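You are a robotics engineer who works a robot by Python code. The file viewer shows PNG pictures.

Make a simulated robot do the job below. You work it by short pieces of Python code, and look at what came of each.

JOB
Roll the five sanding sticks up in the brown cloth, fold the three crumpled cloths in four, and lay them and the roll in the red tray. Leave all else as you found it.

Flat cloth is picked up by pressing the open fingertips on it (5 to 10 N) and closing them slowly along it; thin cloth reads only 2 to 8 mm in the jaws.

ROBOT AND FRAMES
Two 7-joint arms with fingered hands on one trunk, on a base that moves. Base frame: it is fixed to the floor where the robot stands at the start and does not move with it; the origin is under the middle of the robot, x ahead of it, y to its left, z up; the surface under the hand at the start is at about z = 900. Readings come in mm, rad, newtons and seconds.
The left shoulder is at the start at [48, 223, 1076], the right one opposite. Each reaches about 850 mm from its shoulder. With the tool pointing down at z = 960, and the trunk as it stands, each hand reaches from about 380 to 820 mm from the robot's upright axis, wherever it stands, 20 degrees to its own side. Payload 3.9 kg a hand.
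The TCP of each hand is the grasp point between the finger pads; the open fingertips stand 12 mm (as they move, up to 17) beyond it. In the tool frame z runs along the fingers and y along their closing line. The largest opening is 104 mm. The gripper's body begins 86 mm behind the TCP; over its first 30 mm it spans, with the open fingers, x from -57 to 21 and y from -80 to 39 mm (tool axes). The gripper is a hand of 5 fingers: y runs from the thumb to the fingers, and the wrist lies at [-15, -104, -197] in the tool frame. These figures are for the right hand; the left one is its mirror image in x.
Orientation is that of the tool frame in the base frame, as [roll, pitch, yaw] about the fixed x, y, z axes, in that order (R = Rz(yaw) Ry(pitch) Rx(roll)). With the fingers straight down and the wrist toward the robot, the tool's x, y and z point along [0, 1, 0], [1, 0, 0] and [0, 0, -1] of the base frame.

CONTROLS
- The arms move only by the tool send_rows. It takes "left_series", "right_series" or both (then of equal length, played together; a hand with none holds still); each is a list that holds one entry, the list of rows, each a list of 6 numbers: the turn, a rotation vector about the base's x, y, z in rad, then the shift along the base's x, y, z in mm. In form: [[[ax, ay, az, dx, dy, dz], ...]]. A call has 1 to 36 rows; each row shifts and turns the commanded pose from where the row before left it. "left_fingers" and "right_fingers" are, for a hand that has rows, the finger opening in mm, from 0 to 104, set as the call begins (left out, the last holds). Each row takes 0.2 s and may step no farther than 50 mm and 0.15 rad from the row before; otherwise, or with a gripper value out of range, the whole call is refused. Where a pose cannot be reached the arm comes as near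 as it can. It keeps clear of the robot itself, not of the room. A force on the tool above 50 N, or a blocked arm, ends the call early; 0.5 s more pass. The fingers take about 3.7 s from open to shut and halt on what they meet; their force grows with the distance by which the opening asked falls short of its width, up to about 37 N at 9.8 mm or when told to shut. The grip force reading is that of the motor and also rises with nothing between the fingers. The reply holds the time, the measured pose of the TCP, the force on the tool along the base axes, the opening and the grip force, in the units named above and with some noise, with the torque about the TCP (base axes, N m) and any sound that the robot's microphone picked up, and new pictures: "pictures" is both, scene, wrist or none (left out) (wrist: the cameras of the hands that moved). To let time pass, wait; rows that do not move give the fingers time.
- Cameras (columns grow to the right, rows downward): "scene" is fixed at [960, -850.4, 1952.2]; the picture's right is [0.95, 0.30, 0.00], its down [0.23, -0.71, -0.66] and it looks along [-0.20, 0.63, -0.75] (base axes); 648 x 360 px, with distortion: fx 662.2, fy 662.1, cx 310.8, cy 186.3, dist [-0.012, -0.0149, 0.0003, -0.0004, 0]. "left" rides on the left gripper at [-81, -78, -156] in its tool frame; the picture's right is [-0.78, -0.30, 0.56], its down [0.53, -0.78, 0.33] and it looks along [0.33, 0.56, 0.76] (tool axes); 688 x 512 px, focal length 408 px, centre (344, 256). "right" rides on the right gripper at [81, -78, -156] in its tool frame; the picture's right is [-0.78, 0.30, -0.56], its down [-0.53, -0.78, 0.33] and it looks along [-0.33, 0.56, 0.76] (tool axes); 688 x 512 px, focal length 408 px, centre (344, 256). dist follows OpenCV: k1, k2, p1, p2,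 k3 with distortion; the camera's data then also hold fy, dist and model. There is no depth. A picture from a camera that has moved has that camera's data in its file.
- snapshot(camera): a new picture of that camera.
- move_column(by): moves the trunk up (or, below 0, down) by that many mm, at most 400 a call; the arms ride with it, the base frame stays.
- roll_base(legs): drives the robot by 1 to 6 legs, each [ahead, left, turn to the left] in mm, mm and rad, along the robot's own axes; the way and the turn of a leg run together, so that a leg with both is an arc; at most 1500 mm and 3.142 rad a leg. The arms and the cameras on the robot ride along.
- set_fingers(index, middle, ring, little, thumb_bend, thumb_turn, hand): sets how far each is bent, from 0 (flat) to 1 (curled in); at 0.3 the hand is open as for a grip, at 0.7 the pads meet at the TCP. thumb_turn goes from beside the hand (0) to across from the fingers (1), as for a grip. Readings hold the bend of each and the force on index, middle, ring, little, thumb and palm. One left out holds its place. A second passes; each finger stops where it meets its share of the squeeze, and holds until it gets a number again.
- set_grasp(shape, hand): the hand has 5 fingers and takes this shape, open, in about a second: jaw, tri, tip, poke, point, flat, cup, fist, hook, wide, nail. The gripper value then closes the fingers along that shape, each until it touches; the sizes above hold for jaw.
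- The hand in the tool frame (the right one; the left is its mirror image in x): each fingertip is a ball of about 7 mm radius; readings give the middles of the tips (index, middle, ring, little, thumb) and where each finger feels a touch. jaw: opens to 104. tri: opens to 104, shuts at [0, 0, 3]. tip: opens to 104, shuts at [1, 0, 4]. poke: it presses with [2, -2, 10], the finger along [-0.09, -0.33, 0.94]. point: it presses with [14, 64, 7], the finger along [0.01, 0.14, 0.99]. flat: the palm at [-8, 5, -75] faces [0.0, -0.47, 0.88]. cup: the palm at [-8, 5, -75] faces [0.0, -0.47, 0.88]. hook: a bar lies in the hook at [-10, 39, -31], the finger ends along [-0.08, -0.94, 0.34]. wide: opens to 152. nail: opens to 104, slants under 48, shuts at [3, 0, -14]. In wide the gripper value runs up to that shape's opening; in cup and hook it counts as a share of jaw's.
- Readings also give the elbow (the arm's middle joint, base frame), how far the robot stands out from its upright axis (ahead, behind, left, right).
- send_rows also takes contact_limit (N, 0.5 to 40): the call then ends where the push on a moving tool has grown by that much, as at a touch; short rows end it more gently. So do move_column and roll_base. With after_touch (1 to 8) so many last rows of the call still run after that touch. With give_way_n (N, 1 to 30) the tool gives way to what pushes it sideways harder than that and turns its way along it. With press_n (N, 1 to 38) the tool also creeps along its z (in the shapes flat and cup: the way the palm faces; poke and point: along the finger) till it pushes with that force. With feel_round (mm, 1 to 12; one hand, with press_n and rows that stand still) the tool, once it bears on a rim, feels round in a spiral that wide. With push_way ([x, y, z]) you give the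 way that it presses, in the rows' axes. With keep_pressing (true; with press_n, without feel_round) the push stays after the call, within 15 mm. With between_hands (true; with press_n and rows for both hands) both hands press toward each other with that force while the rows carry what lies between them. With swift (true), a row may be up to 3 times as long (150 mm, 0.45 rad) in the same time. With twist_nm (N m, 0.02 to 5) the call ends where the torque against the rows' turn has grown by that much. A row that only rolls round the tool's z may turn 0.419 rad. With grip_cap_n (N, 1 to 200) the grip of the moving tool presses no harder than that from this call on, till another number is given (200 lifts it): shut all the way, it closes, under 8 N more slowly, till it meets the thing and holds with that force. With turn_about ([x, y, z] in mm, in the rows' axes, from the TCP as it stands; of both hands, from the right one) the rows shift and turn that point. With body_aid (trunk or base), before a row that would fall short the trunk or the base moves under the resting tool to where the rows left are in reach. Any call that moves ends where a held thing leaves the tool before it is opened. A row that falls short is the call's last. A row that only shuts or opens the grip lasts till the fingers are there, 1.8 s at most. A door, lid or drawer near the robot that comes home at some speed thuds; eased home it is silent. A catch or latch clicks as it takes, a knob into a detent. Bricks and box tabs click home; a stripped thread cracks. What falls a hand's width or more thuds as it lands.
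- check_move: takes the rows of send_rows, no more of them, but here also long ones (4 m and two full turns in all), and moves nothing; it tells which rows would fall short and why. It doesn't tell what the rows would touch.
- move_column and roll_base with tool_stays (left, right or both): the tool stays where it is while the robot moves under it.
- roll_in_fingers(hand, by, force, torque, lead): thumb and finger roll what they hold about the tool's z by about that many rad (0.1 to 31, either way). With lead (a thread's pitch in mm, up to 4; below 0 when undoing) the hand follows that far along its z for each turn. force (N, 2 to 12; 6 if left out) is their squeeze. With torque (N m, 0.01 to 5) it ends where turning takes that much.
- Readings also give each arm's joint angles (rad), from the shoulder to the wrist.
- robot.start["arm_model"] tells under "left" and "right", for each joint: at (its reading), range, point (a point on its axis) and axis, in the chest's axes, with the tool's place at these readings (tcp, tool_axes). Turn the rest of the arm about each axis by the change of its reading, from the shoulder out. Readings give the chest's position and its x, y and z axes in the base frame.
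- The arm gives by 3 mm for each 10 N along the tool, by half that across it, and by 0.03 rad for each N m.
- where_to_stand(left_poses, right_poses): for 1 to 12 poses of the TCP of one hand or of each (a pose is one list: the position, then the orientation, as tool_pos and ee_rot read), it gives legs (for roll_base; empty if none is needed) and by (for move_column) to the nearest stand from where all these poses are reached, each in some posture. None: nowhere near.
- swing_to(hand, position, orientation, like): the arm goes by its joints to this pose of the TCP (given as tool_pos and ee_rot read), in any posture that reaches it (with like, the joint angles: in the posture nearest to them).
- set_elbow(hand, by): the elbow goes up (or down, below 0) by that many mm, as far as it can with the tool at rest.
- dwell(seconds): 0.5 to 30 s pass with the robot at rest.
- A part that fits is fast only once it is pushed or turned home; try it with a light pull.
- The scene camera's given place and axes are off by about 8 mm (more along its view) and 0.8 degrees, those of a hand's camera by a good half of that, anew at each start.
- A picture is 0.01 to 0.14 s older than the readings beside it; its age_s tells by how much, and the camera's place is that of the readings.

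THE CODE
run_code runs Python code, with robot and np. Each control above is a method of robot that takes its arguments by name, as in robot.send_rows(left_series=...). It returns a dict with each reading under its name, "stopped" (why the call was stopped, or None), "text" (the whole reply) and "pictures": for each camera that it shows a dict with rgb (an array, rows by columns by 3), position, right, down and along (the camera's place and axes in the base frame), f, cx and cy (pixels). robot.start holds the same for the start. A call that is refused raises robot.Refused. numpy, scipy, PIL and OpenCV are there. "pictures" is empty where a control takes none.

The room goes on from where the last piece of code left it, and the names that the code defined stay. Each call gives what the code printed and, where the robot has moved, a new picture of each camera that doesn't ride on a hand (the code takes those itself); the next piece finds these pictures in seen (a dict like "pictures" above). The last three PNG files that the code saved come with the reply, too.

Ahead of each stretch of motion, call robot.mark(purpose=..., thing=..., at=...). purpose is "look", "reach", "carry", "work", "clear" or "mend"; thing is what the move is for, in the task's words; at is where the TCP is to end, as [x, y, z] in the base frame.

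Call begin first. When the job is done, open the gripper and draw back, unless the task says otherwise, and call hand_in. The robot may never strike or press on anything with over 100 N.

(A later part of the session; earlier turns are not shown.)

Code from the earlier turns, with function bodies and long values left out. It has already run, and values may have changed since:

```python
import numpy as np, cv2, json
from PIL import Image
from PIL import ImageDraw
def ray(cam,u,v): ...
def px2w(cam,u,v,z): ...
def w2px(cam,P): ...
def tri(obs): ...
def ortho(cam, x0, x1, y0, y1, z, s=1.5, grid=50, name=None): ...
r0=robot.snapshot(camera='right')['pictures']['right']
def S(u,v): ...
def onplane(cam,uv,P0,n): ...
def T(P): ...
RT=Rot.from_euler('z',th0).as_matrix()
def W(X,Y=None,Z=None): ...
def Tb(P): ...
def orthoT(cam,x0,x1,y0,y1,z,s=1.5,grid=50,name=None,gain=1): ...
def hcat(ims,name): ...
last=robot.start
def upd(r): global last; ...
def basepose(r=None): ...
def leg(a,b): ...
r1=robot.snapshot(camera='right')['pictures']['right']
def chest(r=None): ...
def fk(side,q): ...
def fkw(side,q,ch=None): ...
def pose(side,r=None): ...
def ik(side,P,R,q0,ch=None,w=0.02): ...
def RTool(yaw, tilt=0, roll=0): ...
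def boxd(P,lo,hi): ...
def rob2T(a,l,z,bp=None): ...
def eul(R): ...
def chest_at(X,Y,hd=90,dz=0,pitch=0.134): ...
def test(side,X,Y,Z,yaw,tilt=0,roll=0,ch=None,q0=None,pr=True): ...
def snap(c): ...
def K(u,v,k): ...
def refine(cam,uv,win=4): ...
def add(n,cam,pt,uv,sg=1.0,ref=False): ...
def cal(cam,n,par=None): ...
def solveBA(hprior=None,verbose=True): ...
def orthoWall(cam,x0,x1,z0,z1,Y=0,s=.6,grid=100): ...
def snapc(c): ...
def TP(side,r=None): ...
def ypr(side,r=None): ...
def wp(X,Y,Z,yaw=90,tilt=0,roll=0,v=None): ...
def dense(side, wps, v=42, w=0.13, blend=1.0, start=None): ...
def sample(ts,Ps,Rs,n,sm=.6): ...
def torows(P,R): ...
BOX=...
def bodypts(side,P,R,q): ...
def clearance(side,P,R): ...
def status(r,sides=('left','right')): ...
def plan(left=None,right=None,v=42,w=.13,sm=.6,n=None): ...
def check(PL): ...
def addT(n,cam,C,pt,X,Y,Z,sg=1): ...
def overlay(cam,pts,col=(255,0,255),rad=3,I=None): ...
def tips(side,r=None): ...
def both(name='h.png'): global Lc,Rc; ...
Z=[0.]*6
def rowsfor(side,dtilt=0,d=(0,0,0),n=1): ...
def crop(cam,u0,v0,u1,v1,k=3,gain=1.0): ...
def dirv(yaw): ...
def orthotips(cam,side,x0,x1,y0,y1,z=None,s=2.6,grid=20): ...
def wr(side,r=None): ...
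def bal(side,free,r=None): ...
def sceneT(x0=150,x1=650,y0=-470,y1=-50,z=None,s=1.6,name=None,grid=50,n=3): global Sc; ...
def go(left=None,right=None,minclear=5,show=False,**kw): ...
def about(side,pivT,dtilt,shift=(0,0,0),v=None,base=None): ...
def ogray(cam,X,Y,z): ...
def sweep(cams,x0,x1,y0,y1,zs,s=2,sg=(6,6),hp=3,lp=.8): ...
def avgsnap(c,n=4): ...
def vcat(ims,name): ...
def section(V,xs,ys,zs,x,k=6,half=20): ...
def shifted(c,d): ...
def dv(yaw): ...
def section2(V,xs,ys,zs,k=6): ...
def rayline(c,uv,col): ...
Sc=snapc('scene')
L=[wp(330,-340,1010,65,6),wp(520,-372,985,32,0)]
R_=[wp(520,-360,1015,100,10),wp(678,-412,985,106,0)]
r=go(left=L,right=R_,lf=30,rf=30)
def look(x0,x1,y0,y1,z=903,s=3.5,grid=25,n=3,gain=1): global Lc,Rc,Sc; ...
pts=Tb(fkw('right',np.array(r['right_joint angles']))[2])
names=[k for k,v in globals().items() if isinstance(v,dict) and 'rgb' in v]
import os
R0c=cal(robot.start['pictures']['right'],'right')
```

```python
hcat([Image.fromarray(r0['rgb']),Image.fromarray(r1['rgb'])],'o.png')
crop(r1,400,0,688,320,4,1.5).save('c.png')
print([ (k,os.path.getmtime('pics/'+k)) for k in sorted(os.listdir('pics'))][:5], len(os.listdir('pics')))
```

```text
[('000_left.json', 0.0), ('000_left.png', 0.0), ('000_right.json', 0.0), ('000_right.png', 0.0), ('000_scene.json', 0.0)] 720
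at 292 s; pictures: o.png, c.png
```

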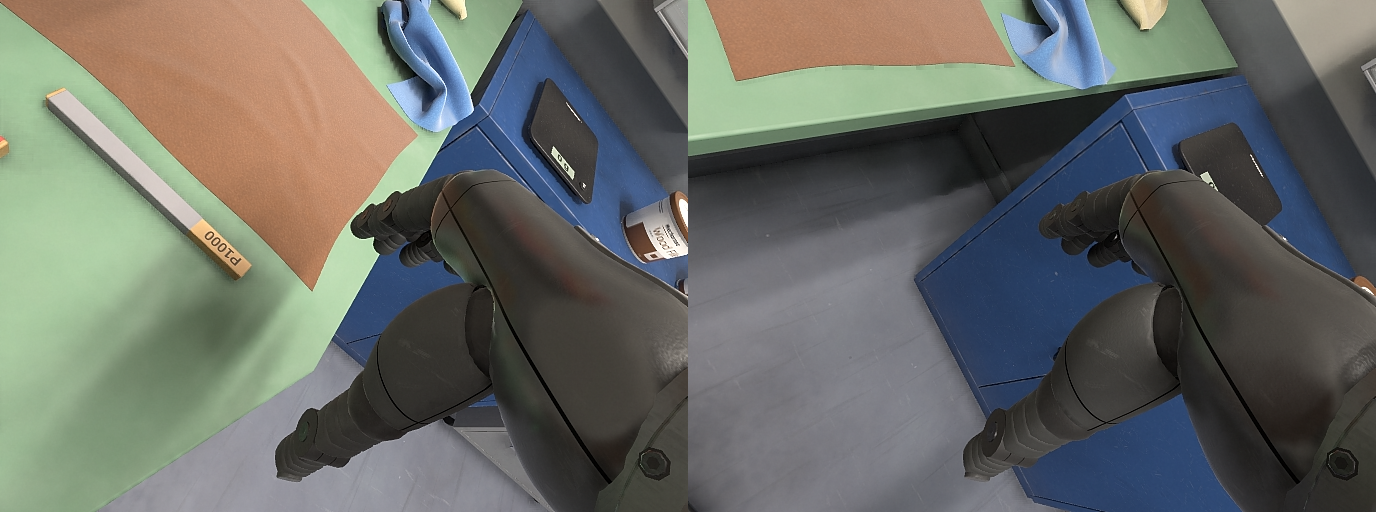

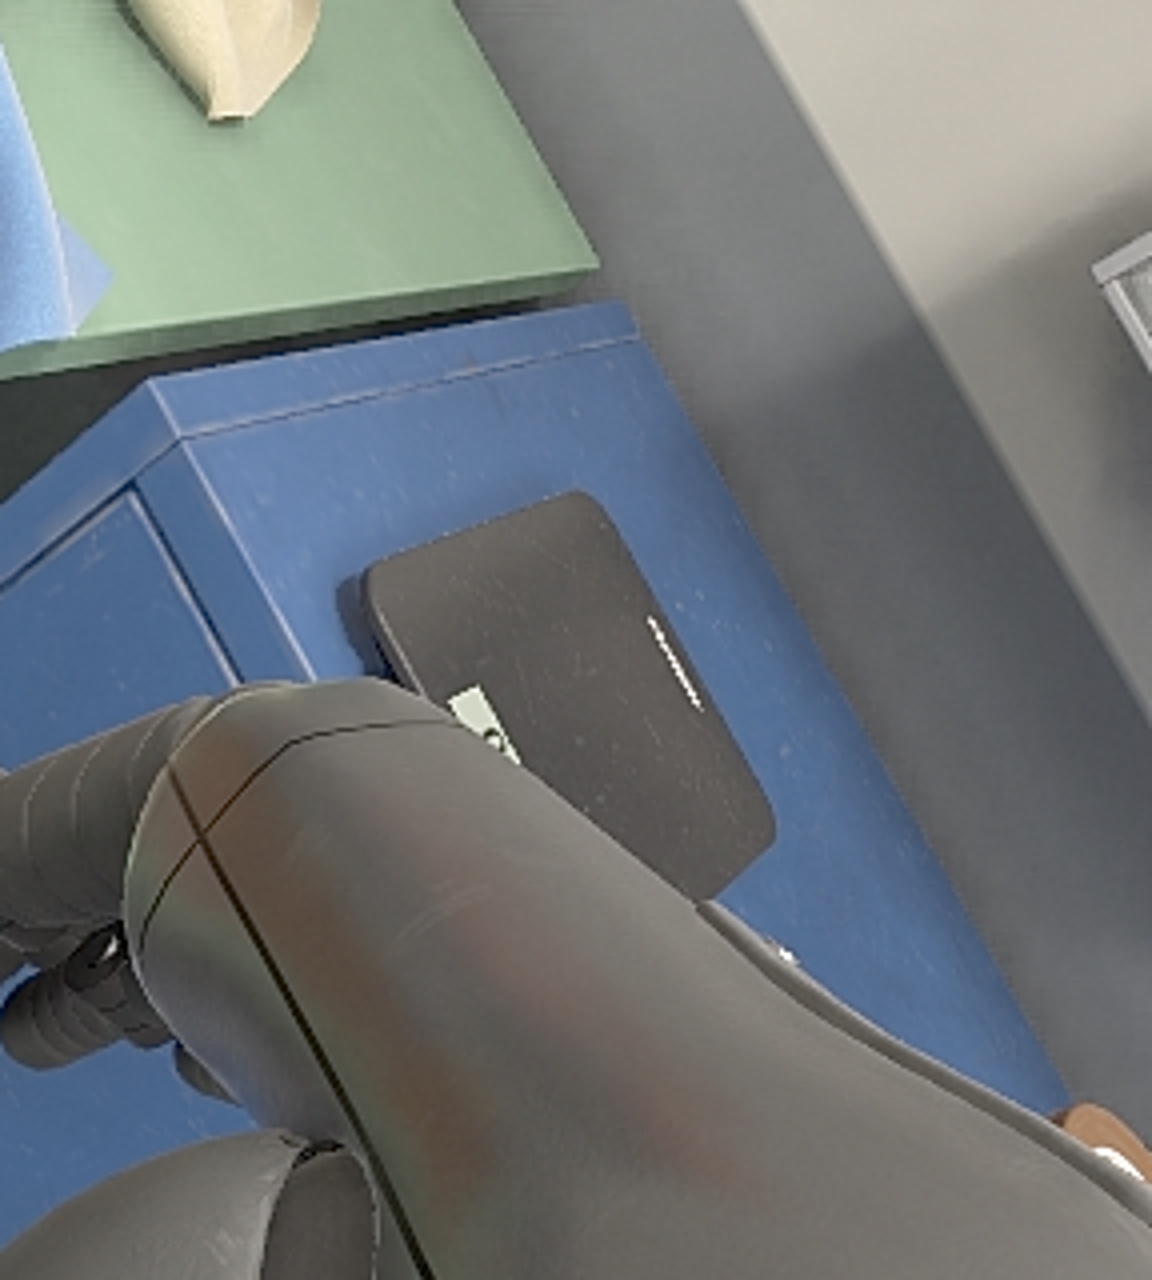

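```python
c0,c1=cal(r0,'right'),cal(r1,'right')
f=lambda u,v:(400+u/4,v/4)
for name,a,b in (('box corner',(1018,38),(1092,270)),('table corner',(492,8),(598,266)),('cab back corner',(513,40),(620,301)),('cab front corner',(315,415),(151,378)),('cab front 2',(356,460),(181,438)),('scale',(592,314),(585,492))):
    P,res=tri([(c0,*f(*a)),(c1,*f(*b))]); print(name,Tb(P).round(),np.round(res,1))
for uv in ((1152,238),(1085,0)): print(Tb(onplane(c0,f(*uv),W(930,0,0),RT[:,0])).round())
print('can base',Tb(px2w(c0,*f(935,975),895)).round(),'can top',Tb(onplane(c0,f(1140,870),W(830,0,0),RT[:,0])).round())
```

```text
box corner [ 973. -578. 1084.] [0.2 0.2]
table corner [1125. -440.  904.] [0.7 0.7]
cab back corner [1130. -461.  902.] [0.2 0.2]
cab front corner [ 683. -464.  901.] [0.7 0.7]
cab front 2 [ 682. -487.  902.] [0. 0.]
scale [ 915. -554.  920.] [0.2 0.2]
[ 930. -667. 1089.]
[ 930. -569. 1110.]
can base [ 813. -898.  895.] can top [ 830. -890.  983.]
at 292 s; pictures: none, as the robot has not moved
```

```python
BOX['wallbox']=([968,-1500,1075],[1200,-572,1900]); BOX['side']=([1125,-2000,0],[1400,0,2500])
BOX['cab']=([680,-1400,0],[1200,-460,904]); BOX['scale']=([750,-740,900],[930,-540,926])
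for X in (385,350,330,310):
    ch=chest_at(X,-891,90,0); print(X)
    test('right',682,-418,913,106,ch=ch); test('right',682,-418,913,98,ch=ch); test('left',535,-362,913,25,ch=ch)
    test('left',205,-470,980,100,10,ch=ch); test('right',475,-470,980,90,10,ch=ch)
```

```text
385
right (682, -418, 913, 106, 0, 0) [ 1.76  1.34 -1.52  2.11 -1.83  1.09 -2.58] err 0.0 0.0 elbow [ 921. -744. 1083.] wrist [ 725. -514. 1110.]
right (682, -418, 913, 98, 0, 0) [ 1.76  1.32 -1.52  2.14 -1.93  1.16 -2.38] err 0.0 0.0 elbow [ 920. -738. 1084.] wrist [ 711. -519. 1110.]
left (535, -362, 913, 25, 0, 0) [ 1.81  0.08 -1.61  1.33 -1.56  0.92 -2.99] err 1.1 0.012 elbow [ 154. -512. 1109.] wrist [ 434. -396. 1110.]
left (205, -470, 980, 100, 10, 0) [ 2.24  0.91 -1.79  2.46 -2.02  1.57 -1.42] err 0.0 0.0 elbow [ -85. -649. 1183.] wrist [ 214. -608. 1156.]
right (475, -470, 980, 90, 10, 0) [ 1.92  0.65 -1.45  2.38 -2.09  1.73 -1.48] err 0.0 0.0 elbow [ 791. -573. 1136.] wrist [ 490. -607. 1156.]
350
right (682, -418, 913, 106, 0, 0) [ 1.76  1.41 -1.52  2.06 -1.77  1.06 -2.71] err 0.0 0.0 elbow [ 892. -766. 1082.] wrist [ 725. -514. 1110.]
right (682, -418, 913, 98, 0, 0) [ 1.77  1.39 -1.52  2.1  -1.87  1.12 -2.51] err 0.0 0.0 elbow [ 891. -762. 1083.] wrist [ 711. -519. 1110.]
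left (535, -362, 913, 25, 0, 0) [ 1.8  -0.02 -1.61  1.22 -1.56  0.93 -2.99] err 1.3 0.014 elbow [ 154. -513. 1108.] wrist [ 434. -397. 1110.]
left (205, -470, 980, 100, 10, 0) [ 2.26  0.76 -1.81  2.42 -1.99  1.58 -1.31] err 0.0 0.0 elbow [ -85. -623. 1205.] wrist [ 214. -608. 1156.]
right (475, -470, 980, 90, 10, 0) [ 1.91  0.79 -1.43  2.43 -2.09  1.68 -1.56] err 0.0 0.0 elbow [ 792. -600. 1128.] wrist [ 490. -607. 1156.]
330
right (682, -418, 913, 106, 0, 0) [ 1.76  1.44 -1.52  2.02 -1.73  1.05 -2.79] err 0.0 0.0 elbow [ 875. -776. 1082.] wrist [ 725. -514. 1110.]
right (682, -418, 913, 98, 0, 0) [ 1.77  1.43 -1.53  2.06 -1.84  1.1  -2.58] err 0.0 0.0 elbow [ 874. -773. 1082.] wrist [ 711. -519. 1110.]
left (535, -362, 913, 25, 0, 0) [ 1.8  -0.09 -1.6   1.15 -1.56  0.93 -2.99] err 1.8 0.018 elbow [ 154. -515. 1107.] wrist [ 434. -398. 1109.]
left (205, -470, 980, 100, 10, 0) [ 2.28  0.67 -1.82  2.4  -1.97  1.58 -1.25] err 0.0 0.0 elbow [ -83. -610. 1217.] wrist [ 214. -608. 1156.]
right (475, -470, 980, 90, 10, 0) [ 1.9   0.87 -1.43  2.45 -2.09  1.65 -1.62] err 0.0 0.0 elbow [ 791. -618. 1123.] wrist [ 490. -607. 1156.]
310
right (682, -418, 913, 106, 0, 0) [ 1.77  1.47 -1.53  1.98 -1.69  1.04 -2.87] err 0.0 0.0 elbow [ 856. -786. 1081.] wrist [ 725. -514. 1110.]
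right (682, -418, 913, 98, 0, 0) [ 1.77  1.46 -1.53  2.03 -1.8   1.08 -2.65] err 0.0 0.0 elbow [ 856. -784. 1081.] wrist [ 711. -519. 1110.]
left (535, -362, 913, 25, 0, 0) [ 1.8  -0.15 -1.61  1.09 -1.57  0.92 -2.99] err 2.5 0.025 elbow [ 155. -519. 1106.] wrist [ 433. -400. 1109.]
left (205, -470, 980, 100, 10, 0) [ 2.29  0.59 -1.83  2.37 -1.94  1.57 -1.2 ] err 0.0 0.0 elbow [ -80. -600. 1229.] wrist [ 214. -608. 1156.]
right (475, -470, 980, 90, 10, 0) [ 1.89  0.96 -1.42  2.46 -2.08  1.61 -1.68] err 0.0 0.0 elbow [ 789. -638. 1118.] wrist [ 490. -607. 1156.]
at 292 s; pictures: none, as the robot has not moved
```

```python
robot.mark(purpose='mend',thing='right elbow away from the wall box',at=W(675,-412,985).tolist())
r=upd(robot.roll_base(legs=[leg(basepose(),[340,-891,np.pi/2])],tool_stays='both')); status(r); print(basepose(),Tb(np.array(r['right_elbow'])))
look(490,740,-470,-240,s=3)
```

```text
left T [ 523.5 -372.3  984.4] ypr [31.9  0.2 -0.1] F [-0.9, -0.5, -1.3] w 29.1 g 0.0 ff [0.1, 0.0, 0.0, 0.0, 0.0, 0.1]
right T [ 680.2 -411.8  985. ] ypr [1.059e+02 1.000e-01 0.000e+00] F [0.0, 0.0, 0.0] w 29.2 g 0.0 ff [0.0, 0.0, 0.1, 0.0, 0.1, 0.0]
t 294.3 stopped None ['the right forearm leant on something, up to 21 N']
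[ 338.43102766 -892.49285124    1.56549556] [ 877.23856326 -754.07869161 1096.        ]
at 294 s; pictures: scene, h.png, o.png
```

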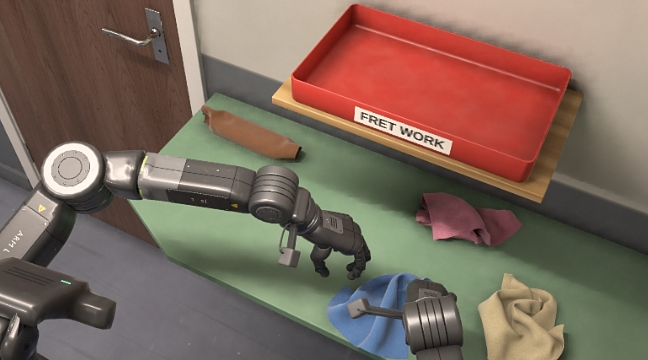

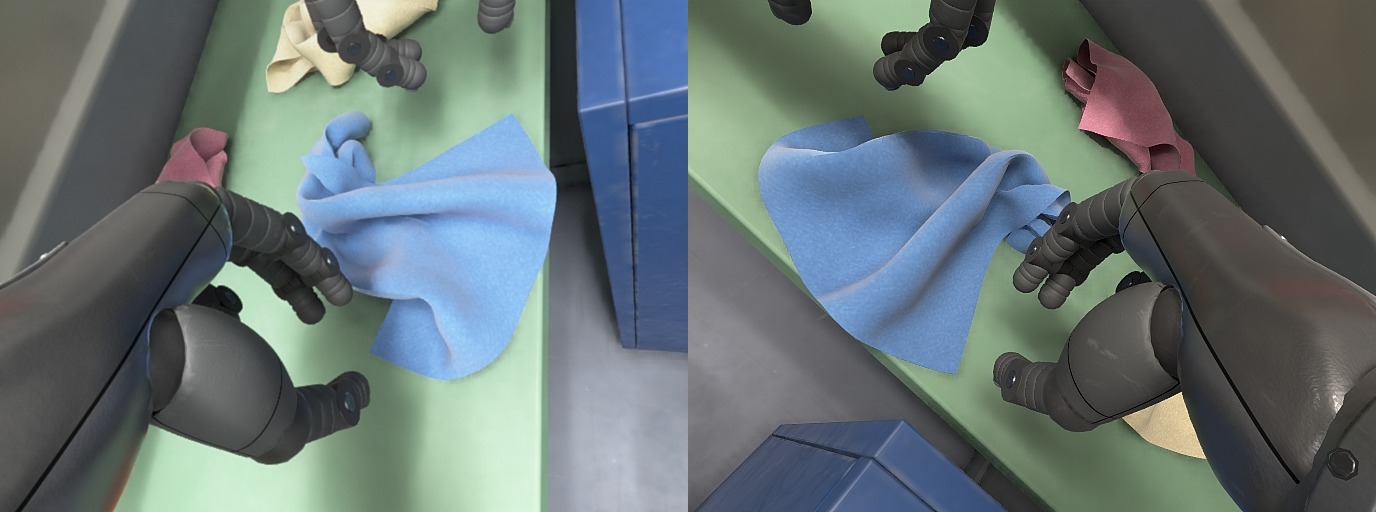

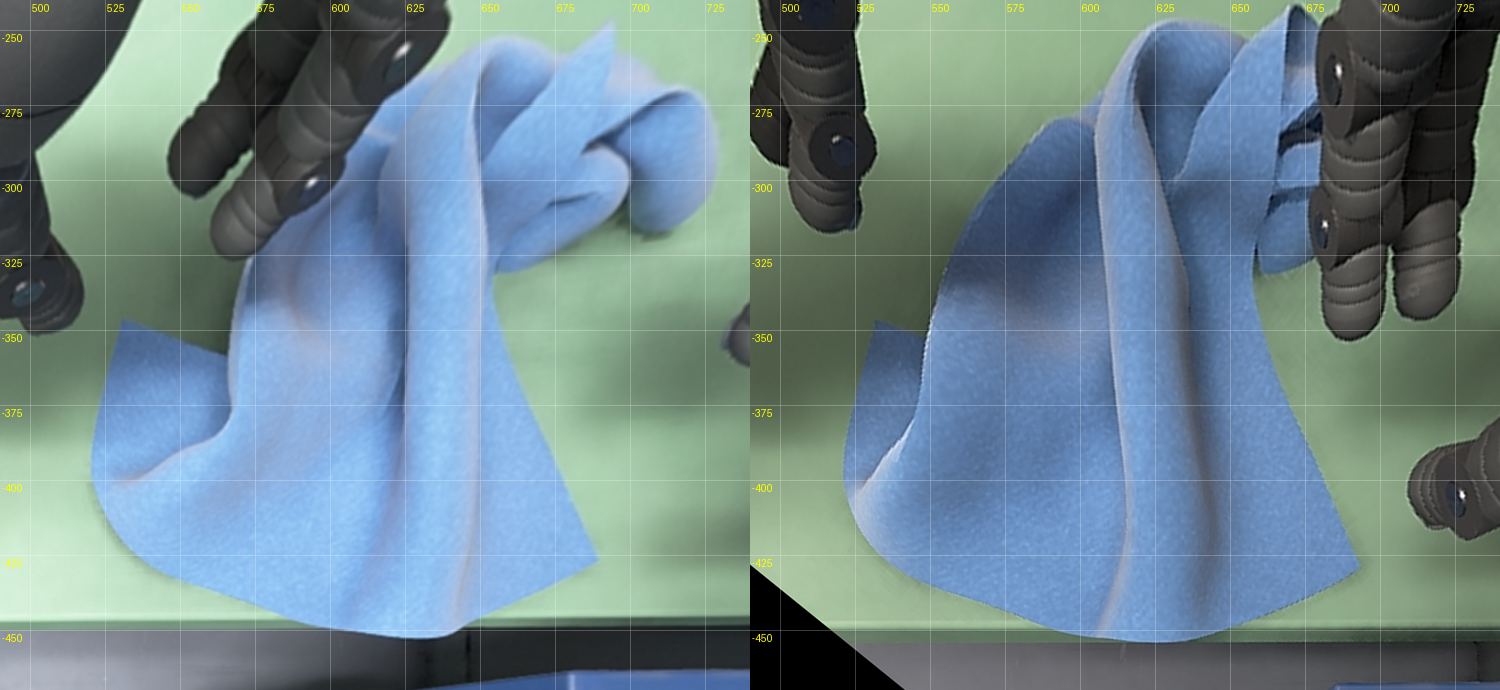

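```python
L=[wp(532,-372,955,62,0,-4),wp(534.6,-372.2,916,68,0,-4)]; R_=[wp(672,-411,955,108,0,3),wp(668.4,-410.6,916,108,0,3)]
go(left=L,right=R_,v=18,dry=True)
```

```text
left rows 9 near {} ikerr 0.0 q [ 2.13 -0.17 -1.99  1.33 -1.65  0.87 -1.86]
right rows 9 near {'can': (33, 'elbow', 8), 'wallbox': (24, 'elbow', 6)} ikerr 0.0 q [ 1.74  1.37 -1.49  1.99 -1.68  1.04 -2.79]
hands apart (1, 'cam', 'cam', 7)
every row is in reach
left fingertips at the last pose, as now bent (base frame): [[845.0, -202.0, 913.0], [830.0, -192.0, 912.0], [797.0, -206.0, 970.0], [787.0, -201.0, 976.0], [813.0, -235.0, 913.0]]
right fingertips at the last pose, as now bent (base frame): [[940.0, -258.0, 912.0], [957.0, -256.0, 911.0], [979.0, -282.0, 970.0], [991.0, -282.0, 976.0], [953.0, -302.0, 913.0]]
at 294 s; pictures: scene
```

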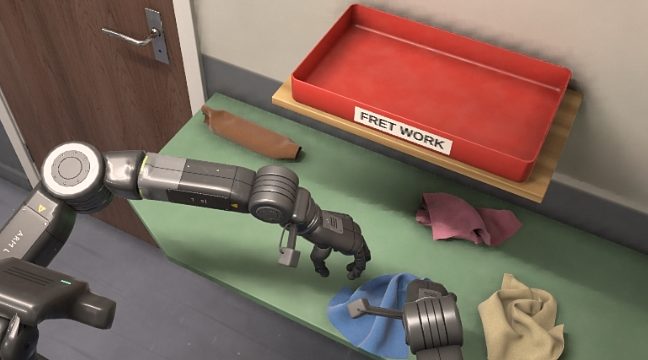

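```python
robot.mark(purpose='reach',thing='blue cloth',at=W(668,-411,913).tolist())
r=go(left=L,right=R_,v=18,lf=34,rf=33)
if not r['stopped'] and 'leant' not in r['text']:
    r=upd(robot.send_rows(left_series=[[Z]*2],right_series=[[Z]*2],press_n=7)); status(r)
both('h.png')
def tipcrop(k=3,g=1.2): hcat([crop(Lc,250,230,480,460,k,g),crop(Rc,210,230,440,460,k,g)],'c.png')
tipcrop()
print(Tb(tips('left')).round(1),Tb(tips('right')).round(1))
```

```text
left T [ 531.  -371.1  916.3] ypr [67.7 -0.2 -4.1] F [-0.7, 0.6, -1.1] w 32.5 g 0.1 ff [0.1, 0.0, 0.0, 0.0, 0.0, 0.0]
right T [ 666.6 -409.9  916.2] ypr [108.  -0.   3.] F [0.2, -0.2, -0.1] w 31.9 g 0.1 ff [0.0, 0.0, 0.0, 0.1, 0.0, 0.1]
t 297.3 stopped None ["left joints allow a turn about the tool's z of: [0.698, -0.873]", "right joints allow a turn about the tool's z of: [5.934, 0.0]"]
left T [ 532.4 -371.2  912.3] ypr [68.   0.3 -4. ] F [-1.4, 0.1, 5.9] w 33.4 g 0.1 ff [0.1, 0.0, 0.0, 0.0, 0.0, 0.0]
right T [ 666.2 -409.9  912.4] ypr [108.    0.2   2.9] F [-0.2, 0.2, 3.1] w 32.1 g 0.1 ff [0.0, 0.1, 0.0, 0.1, 0.1, 0.1]
t 298.2 stopped None ["left joints allow a turn about the tool's z of: [0.698, -0.873]", "right joints allow a turn about the tool's z of: [5.934, 0.0]"]
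[[ 549.4 -351.9  909.5]
 [ 533.5 -346.6  909. ]
 [ 503.4 -367.9  966.1]
 [ 492.8 -363.8  970.8]
 [ 523.7 -394.6  909.2]] [[ 651.6 -390.8  908.9]
 [ 667.7 -384.7  909. ]
 [ 694.9 -408.1  965.9]
 [ 706.1 -405.4  972.4]
 [ 674.7 -434.5  909.5]]
at 298 s; pictures: scene, h.png, c.png
```

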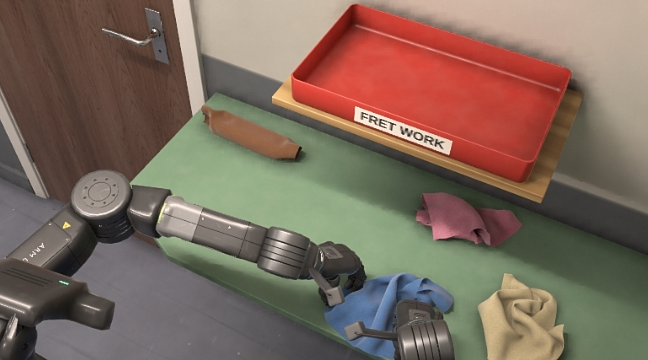

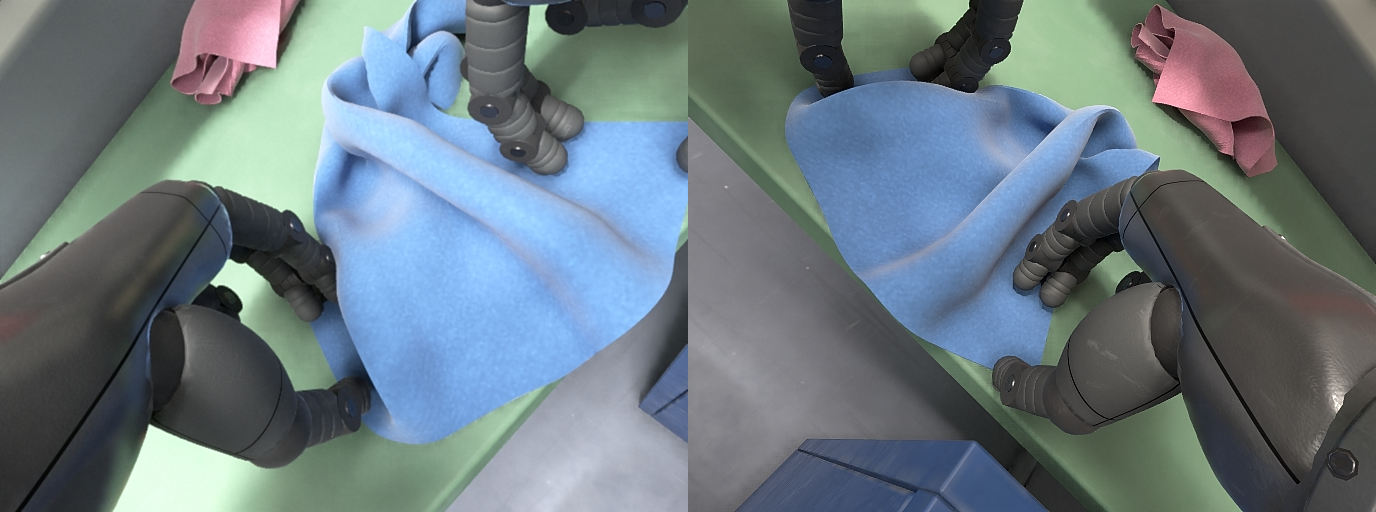

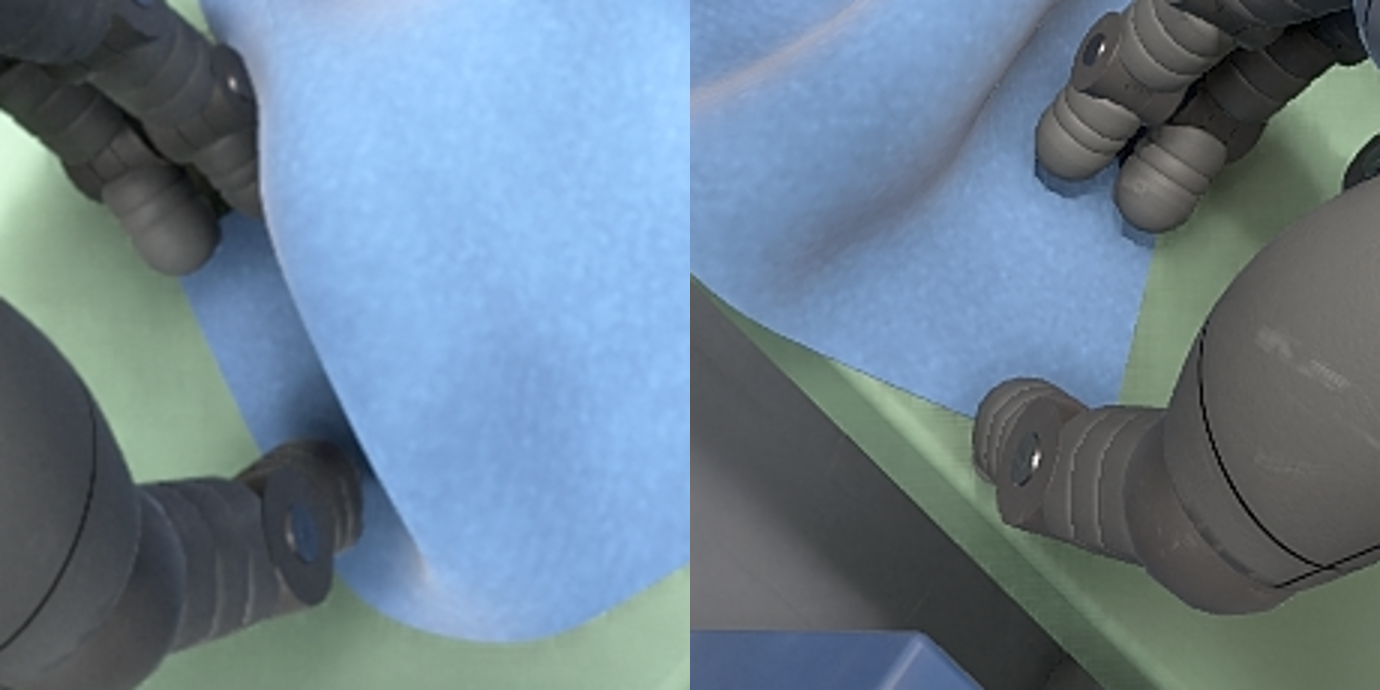

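```python
r=upd(robot.send_rows(left_series=[rowsfor('left',0,14*dv(68),7)],right_series=[rowsfor('right',0,-14*dv(108),7)],left_fingers=0,right_fingers=0,press_n=7,grip_cap_n=20)); status(r)
both('h0.png'); tipcrop()
robot.mark(purpose='work',thing='blue cloth',at=W(660,-430,960).tolist())
pl,pr=TP('left'),TP('right')
r=go(left=[wp(pl[0]-12,pl[1],955,72,0,-4)],right=[wp(pr[0]-2,pr[1]-2,950,106,0,3)],v=14)
both('h.png')
```

```text
left T [ 537.8 -359.   912.9] ypr [68.2  0.1 -4. ] F [-1.3, -0.5, 7.1] w 0.0 g 20.1 ff [0.1, 0.0, 0.0, 0.1, 0.1, 0.0]
right T [ 670.6 -424.   912.9] ypr [108.    0.4   2.9] F [0.7, 0.1, 7.5] w 0.0 g 19.5 ff [0.0, 0.0, 0.1, 0.0, 0.9, 0.0]
t 300.2 stopped None ["left joints allow a turn about the tool's z of: [0.698, -0.698]", "right joints allow a turn about the tool's z of: [5.934, 0.0]"]
left T [ 525.6 -358.2  951.3] ypr [72.  -0.2 -3.9] F [-0.6, 0.5, -0.9] w 0.0 g 19.9 ff [0.0, 0.1, 0.1, 0.0, 0.0, 0.0]
right T [ 669.1 -425.4  946.4] ypr [106.3  -0.5   3.1] F [0.0, 0.1, 0.0] w 0.0 g 19.9 ff [0.0, 0.0, 0.0, 0.0, 0.0, 0.0]
t 302.7 stopped None ["left joints allow a turn about the tool's z of: [0.698, -0.698]", "right joints allow a turn about the tool's z of: [5.934, -0.175]"]
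at 303 s; pictures: scene, h0.png, c.png, h.png
```

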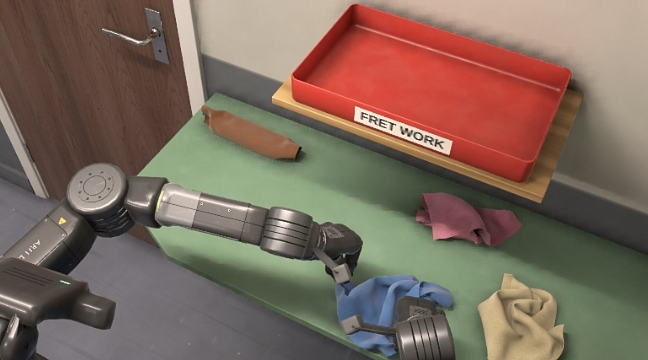

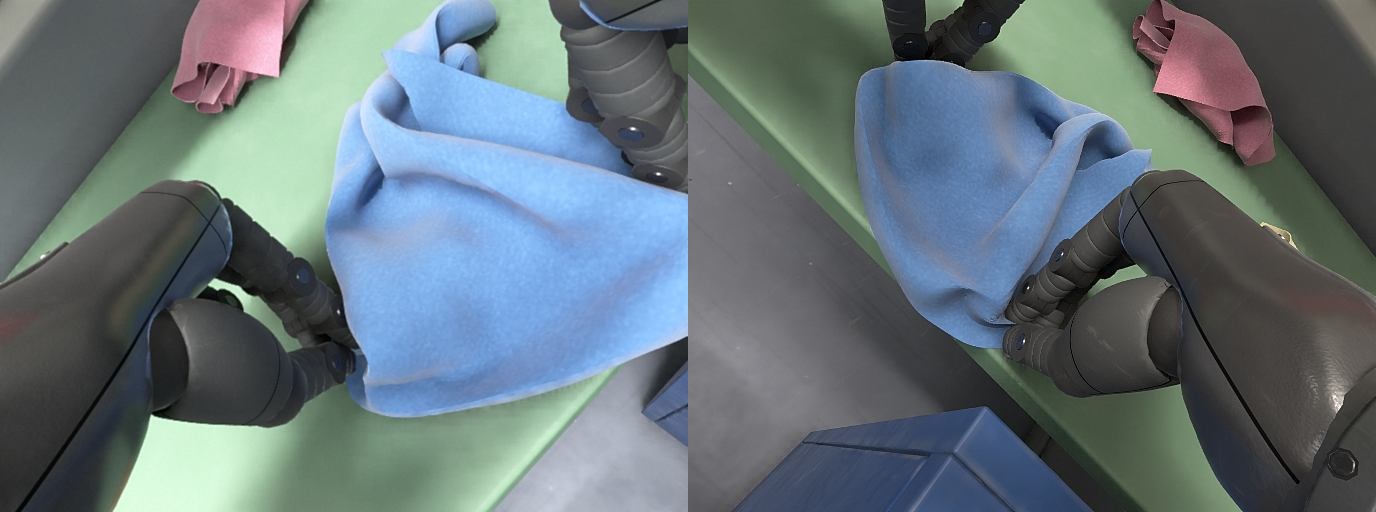

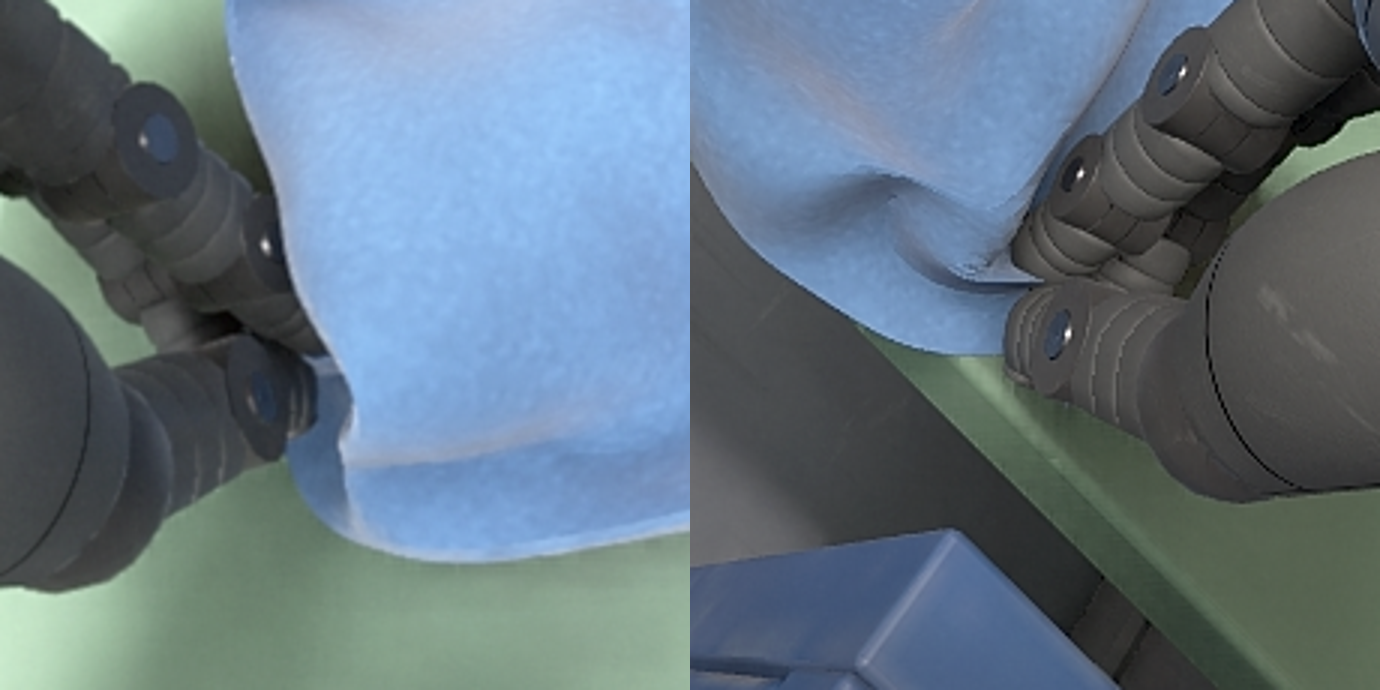

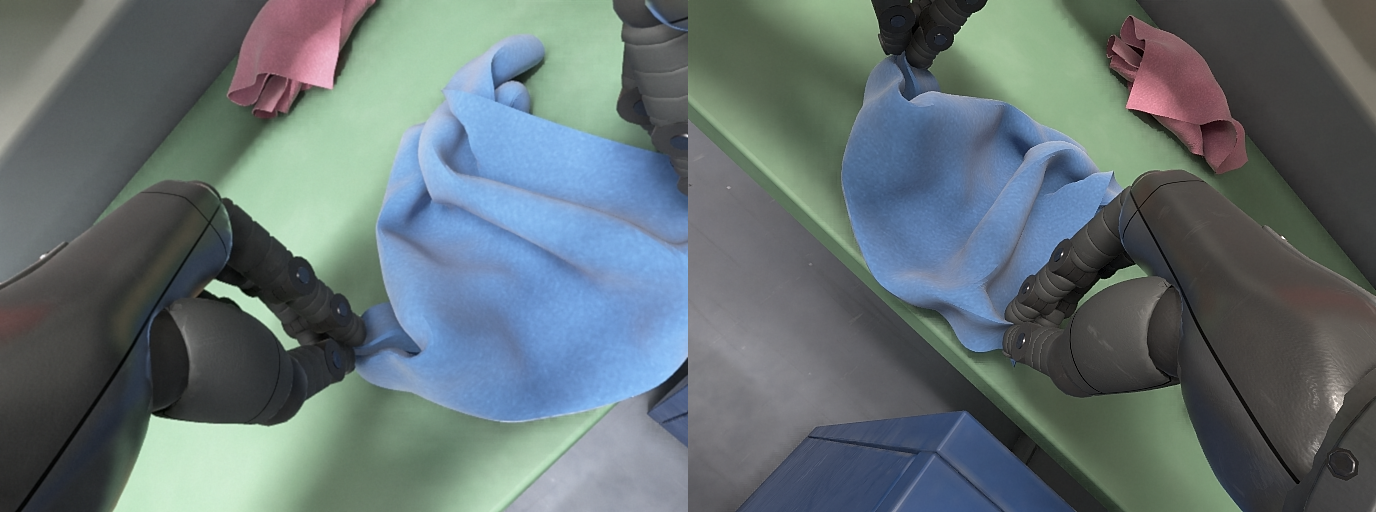

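```python
L=[wp(440,-385,1010,85,0,-2),wp(300,-450,1060,102,2,0),wp(238,-478,1060,108,2,0)]; R_=[wp(625,-425,1008,100,0,2),wp(500,-458,1060,92,2,0),wp(442,-478,1060,88,2,0)]
go(left=L,right=R_,v=28,dry=True)
PL=plan(L,R_,28); print([round(float(np.linalg.norm(a-b))) for a,b in zip(PL['left'][0],PL['right'][0])])
```

```text
left rows 15 near {} ikerr 0.0 q [ 2.21  0.58 -1.46  2.14 -1.67  1.86 -1.34]
right rows 15 near {'can': (31, 'elbow', 1), 'wallbox': (22, 'elbow', 1)} ikerr 0.0 q [ 2.15  0.66 -1.39  2.18 -1.71  1.73 -1.62]
hands apart (-33, 'cam', 'cam', 13)
every row is in reach
left fingertips at the last pose, as now bent (base frame): [[525.0, -264.0, 1056.0], [508.0, -268.0, 1057.0], [492.0, -275.0, 1124.0], [481.0, -279.0, 1129.0], [516.0, -273.0, 1056.0]]
right fingertips at the last pose, as now bent (base frame): [[713.0, -299.0, 1055.0], [725.0, -304.0, 1056.0], [741.0, -316.0, 1125.0], [751.0, -320.0, 1129.0], [714.0, -312.0, 1055.0]]
[158, 159, 164, 170, 176, 180, 182, 184, 185, 187, 190, 192, 194, 198, 203, 204]
at 303 s; pictures: scene
```

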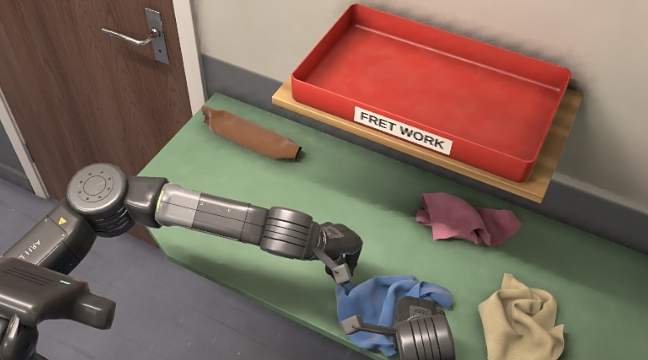

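```python
def safego(left=None,right=None,minhand=-8,**kw):
    PL=plan(left,right,kw.get('v',42),kw.get('w',.13),kw.get('sm',.6),kw.get('n')); Bs={}
    for s,(P,R) in PL.items():
        c,e,q,B=clearance(s,P,R); Bs[s]=B
        if e>8: raise RuntimeError(('unreachable',s,e,q.round(2)))
    n=len(next(iter(Bs.values())))
    for s in ('left','right'):
        if s not in Bs: p,R=pose(s); Bs[s]=[bodypts(s,p,R,np.array(last[s+'_joint angles']))]*n
    d=min((round(float(np.linalg.norm(a[0]-b[0])-a[1]-b[1])),k1,k2,i) for i in range(n) for k1,a in Bs['left'][i].items() for k2,b in Bs['right'][i].items())
    if d[0]<(minhand if d[1]==d[2]=='cam' else 2): raise RuntimeError(('hands too close',d))
    if n<=36:
        t=robot.check_move(**{s+'_series':[torows(P,R)] for s,(P,R) in PL.items()})['text']
        if 'every row is in reach' not in t: raise RuntimeError(t[:500])
    r=go(left=left,right=right,**kw)
    if kw.get('quiet') and (r['stopped'] or 'leant' in r['text']): status(r)
    if 'leant' in r['text']: raise RuntimeError('leant on something')
    return r
L=[wp(440,-385,1010,80,0,-6),wp(300,-450,1060,92,2,-12),wp(238,-478,1060,98,2,-14)]; R_=[wp(625,-425,1008,102,0,5),wp(500,-458,1060,95,2,9),wp(442,-478,1060,92,2,10)]
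r=safego(left=L,right=R_,v=28)
both('h.png')
```

```text
left T [ 237.8 -479.  1059.3] ypr [ 97.7   2.  -14.1] F [-0.9, 0.6, -0.7] w 0.0 g 19.9 ff [0.0, 0.1, 0.0, 0.0, 0.0, 0.1]
right T [ 441.9 -478.8 1059.1] ypr [91.8  2.3 10.2] F [0.0, 0.3, 0.4] w 0.0 g 19.3 ff [0.0, 0.0, 0.1, 0.1, 0.1, 0.0]
t 306.9 stopped None ["left joints allow a turn about the tool's z of: [1.222, -5.236]", "right joints allow a turn about the tool's z of: [5.411, -1.047]"]
at 307 s; pictures: scene, h.png
```

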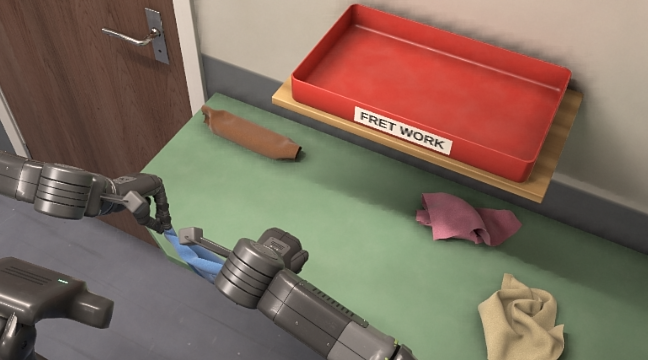

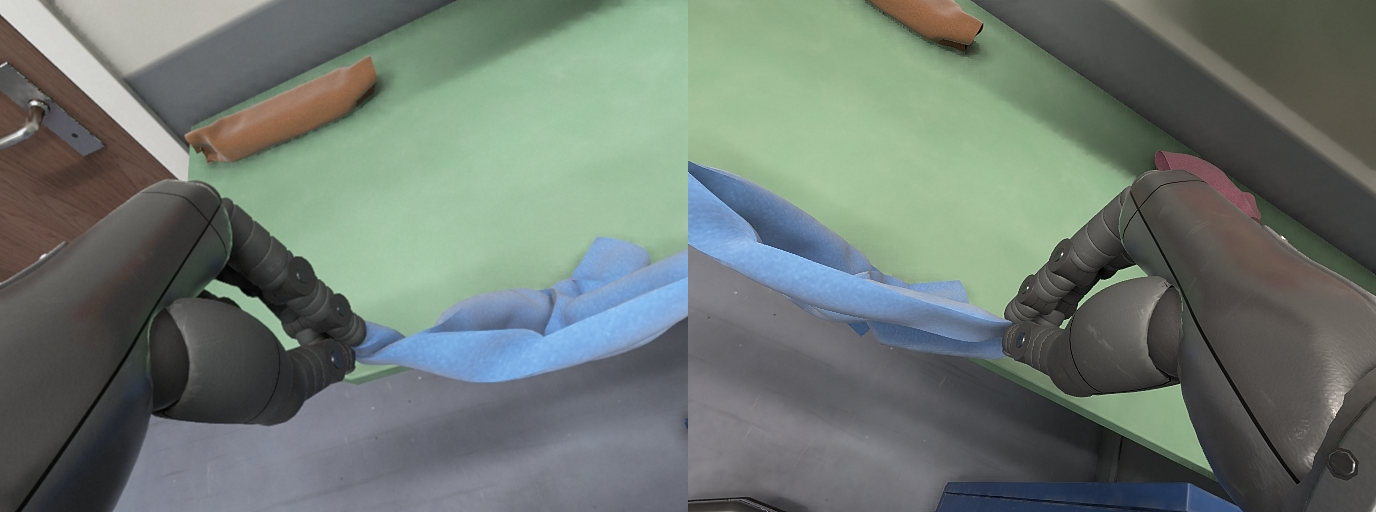

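```python
L=[wp(229,-482,1165,96,28,-14)]; R_=[wp(449,-482,1165,90,28,10)]
r=safego(left=L,right=R_,v=28)
both('h.png'); Sc=snapc('scene'); crop(Sc,100,170,330,360,5).save('c.png')
```

```text
left T [ 228.9 -481.3 1165.3] ypr [ 96.3  28.  -14.3] F [0.9, 0.4, -0.8] w 0.0 g 20.0 ff [0.1, 0.1, 0.0, 0.0, 0.1, 0.0]
right T [ 448.4 -481.8 1164.6] ypr [89.9 27.6  9.9] F [-2.4, 0.7, -0.4] w 0.0 g 20.2 ff [0.0, 0.0, 0.0, 0.0, 0.0, 0.0]
t 308.7 stopped None ["left joints allow a turn about the tool's z of: [1.047, -5.061]", "right joints allow a turn about the tool's z of: [5.061, -1.047]"]
at 310 s; pictures: scene, h.png, c.png
```

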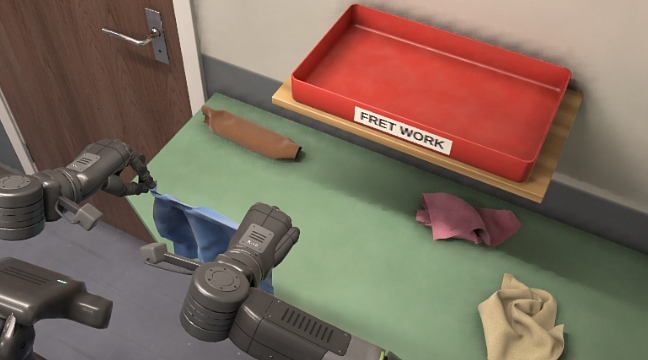

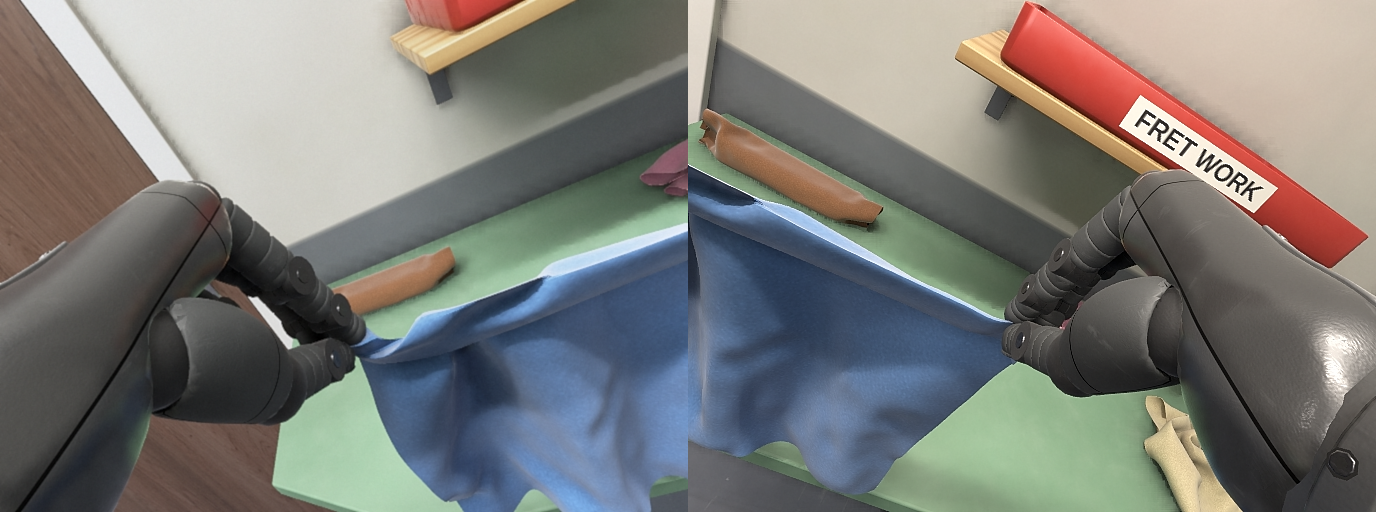

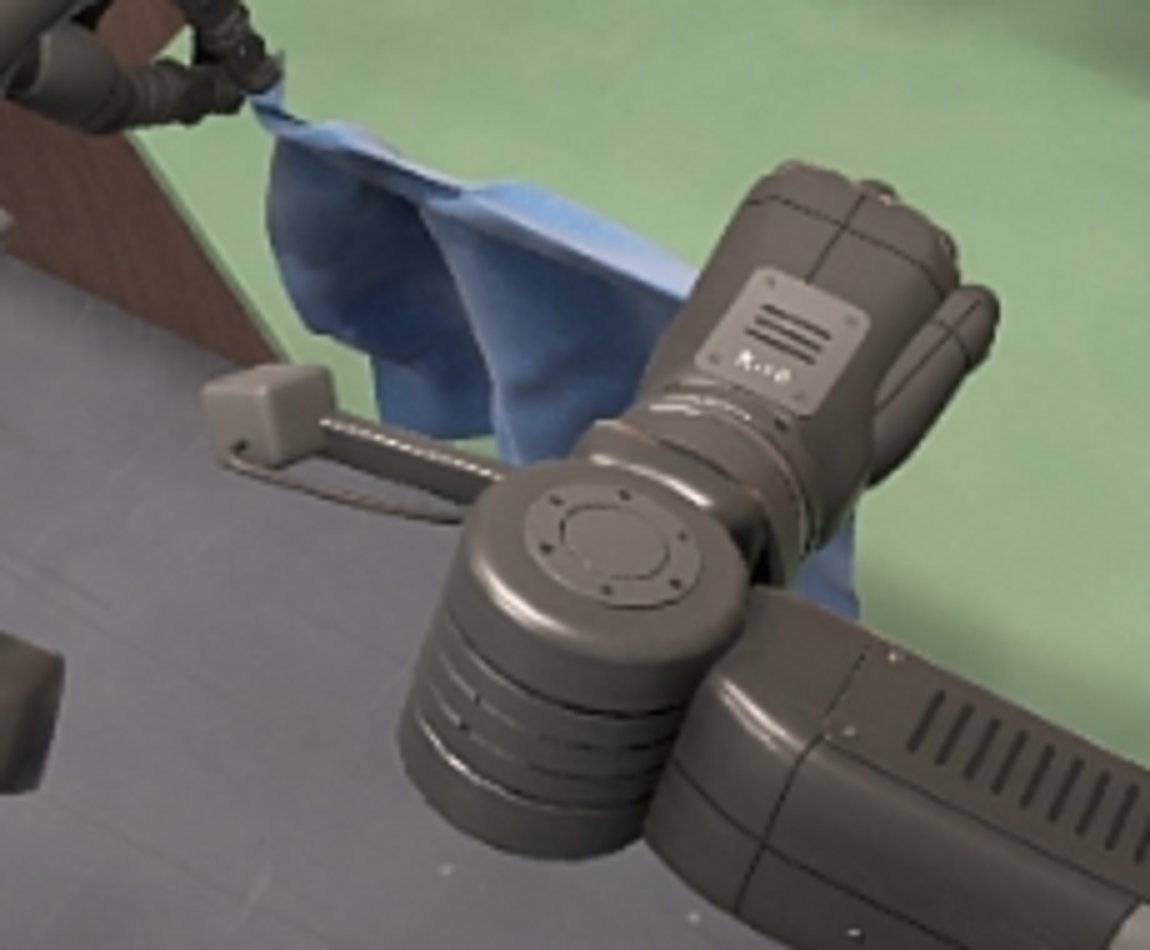

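```python
Lc=cal(avgsnap('left',3),'left'); Rc=cal(avgsnap('right',3),'right')
a=crop(Lc,330,200,688,512,3,1.5); b=crop(Rc,0,140,358,512,3,1.5)
a.save('c.png'); b.save('c2.png')
def frontT(cam,x0,x1,z0,z1,Y,s=2.5,grid=50,gain=1):
    xs=x0+(np.arange(int((x1-x0)*s))+.5)/s; zs=z1-(np.arange(int((z1-z0)*s))+.5)/s
    X,Zz=np.meshgrid(xs,zs); P=W(np.stack([X,np.full_like(X,Y),Zz],-1)); uv=w2px(cam,P).astype(np.float32)
    im=cv2.remap(cam['rgb'],uv[...,0],uv[...,1],cv2.INTER_CUBIC); im=(255*(im/255)**(1/gain)).astype(np.uint8)
    I=Image.fromarray(im); d=ImageDraw.Draw(I,'RGBA')
    for x in range(int(np.ceil(x0/grid))*grid,int(x1),grid): d.line([((x-x0)*s,0),((x-x0)*s,I.size[1])],fill=(255,255,255,60)); d.text(((x-x0)*s+2,2),str(x),fill=(255,255,0))
    for z in range(int(np.ceil(z0/grid))*grid,int(z1),grid): d.line([(0,(z1-z)*s),(I.size[0],(z1-z)*s)],fill=(255,255,255,60)); d.text((2,(z1-z)*s+2),str(z),fill=(255,255,0))
    return I
hcat([frontT(c,190,490,850,1200,-482,2,gain=1.4) for c in (Lc,Rc)],'o.png')
Lt,Rt=Lc,Rc
```

```text
at 311 s; pictures: c.png, c2.png, o.png
```

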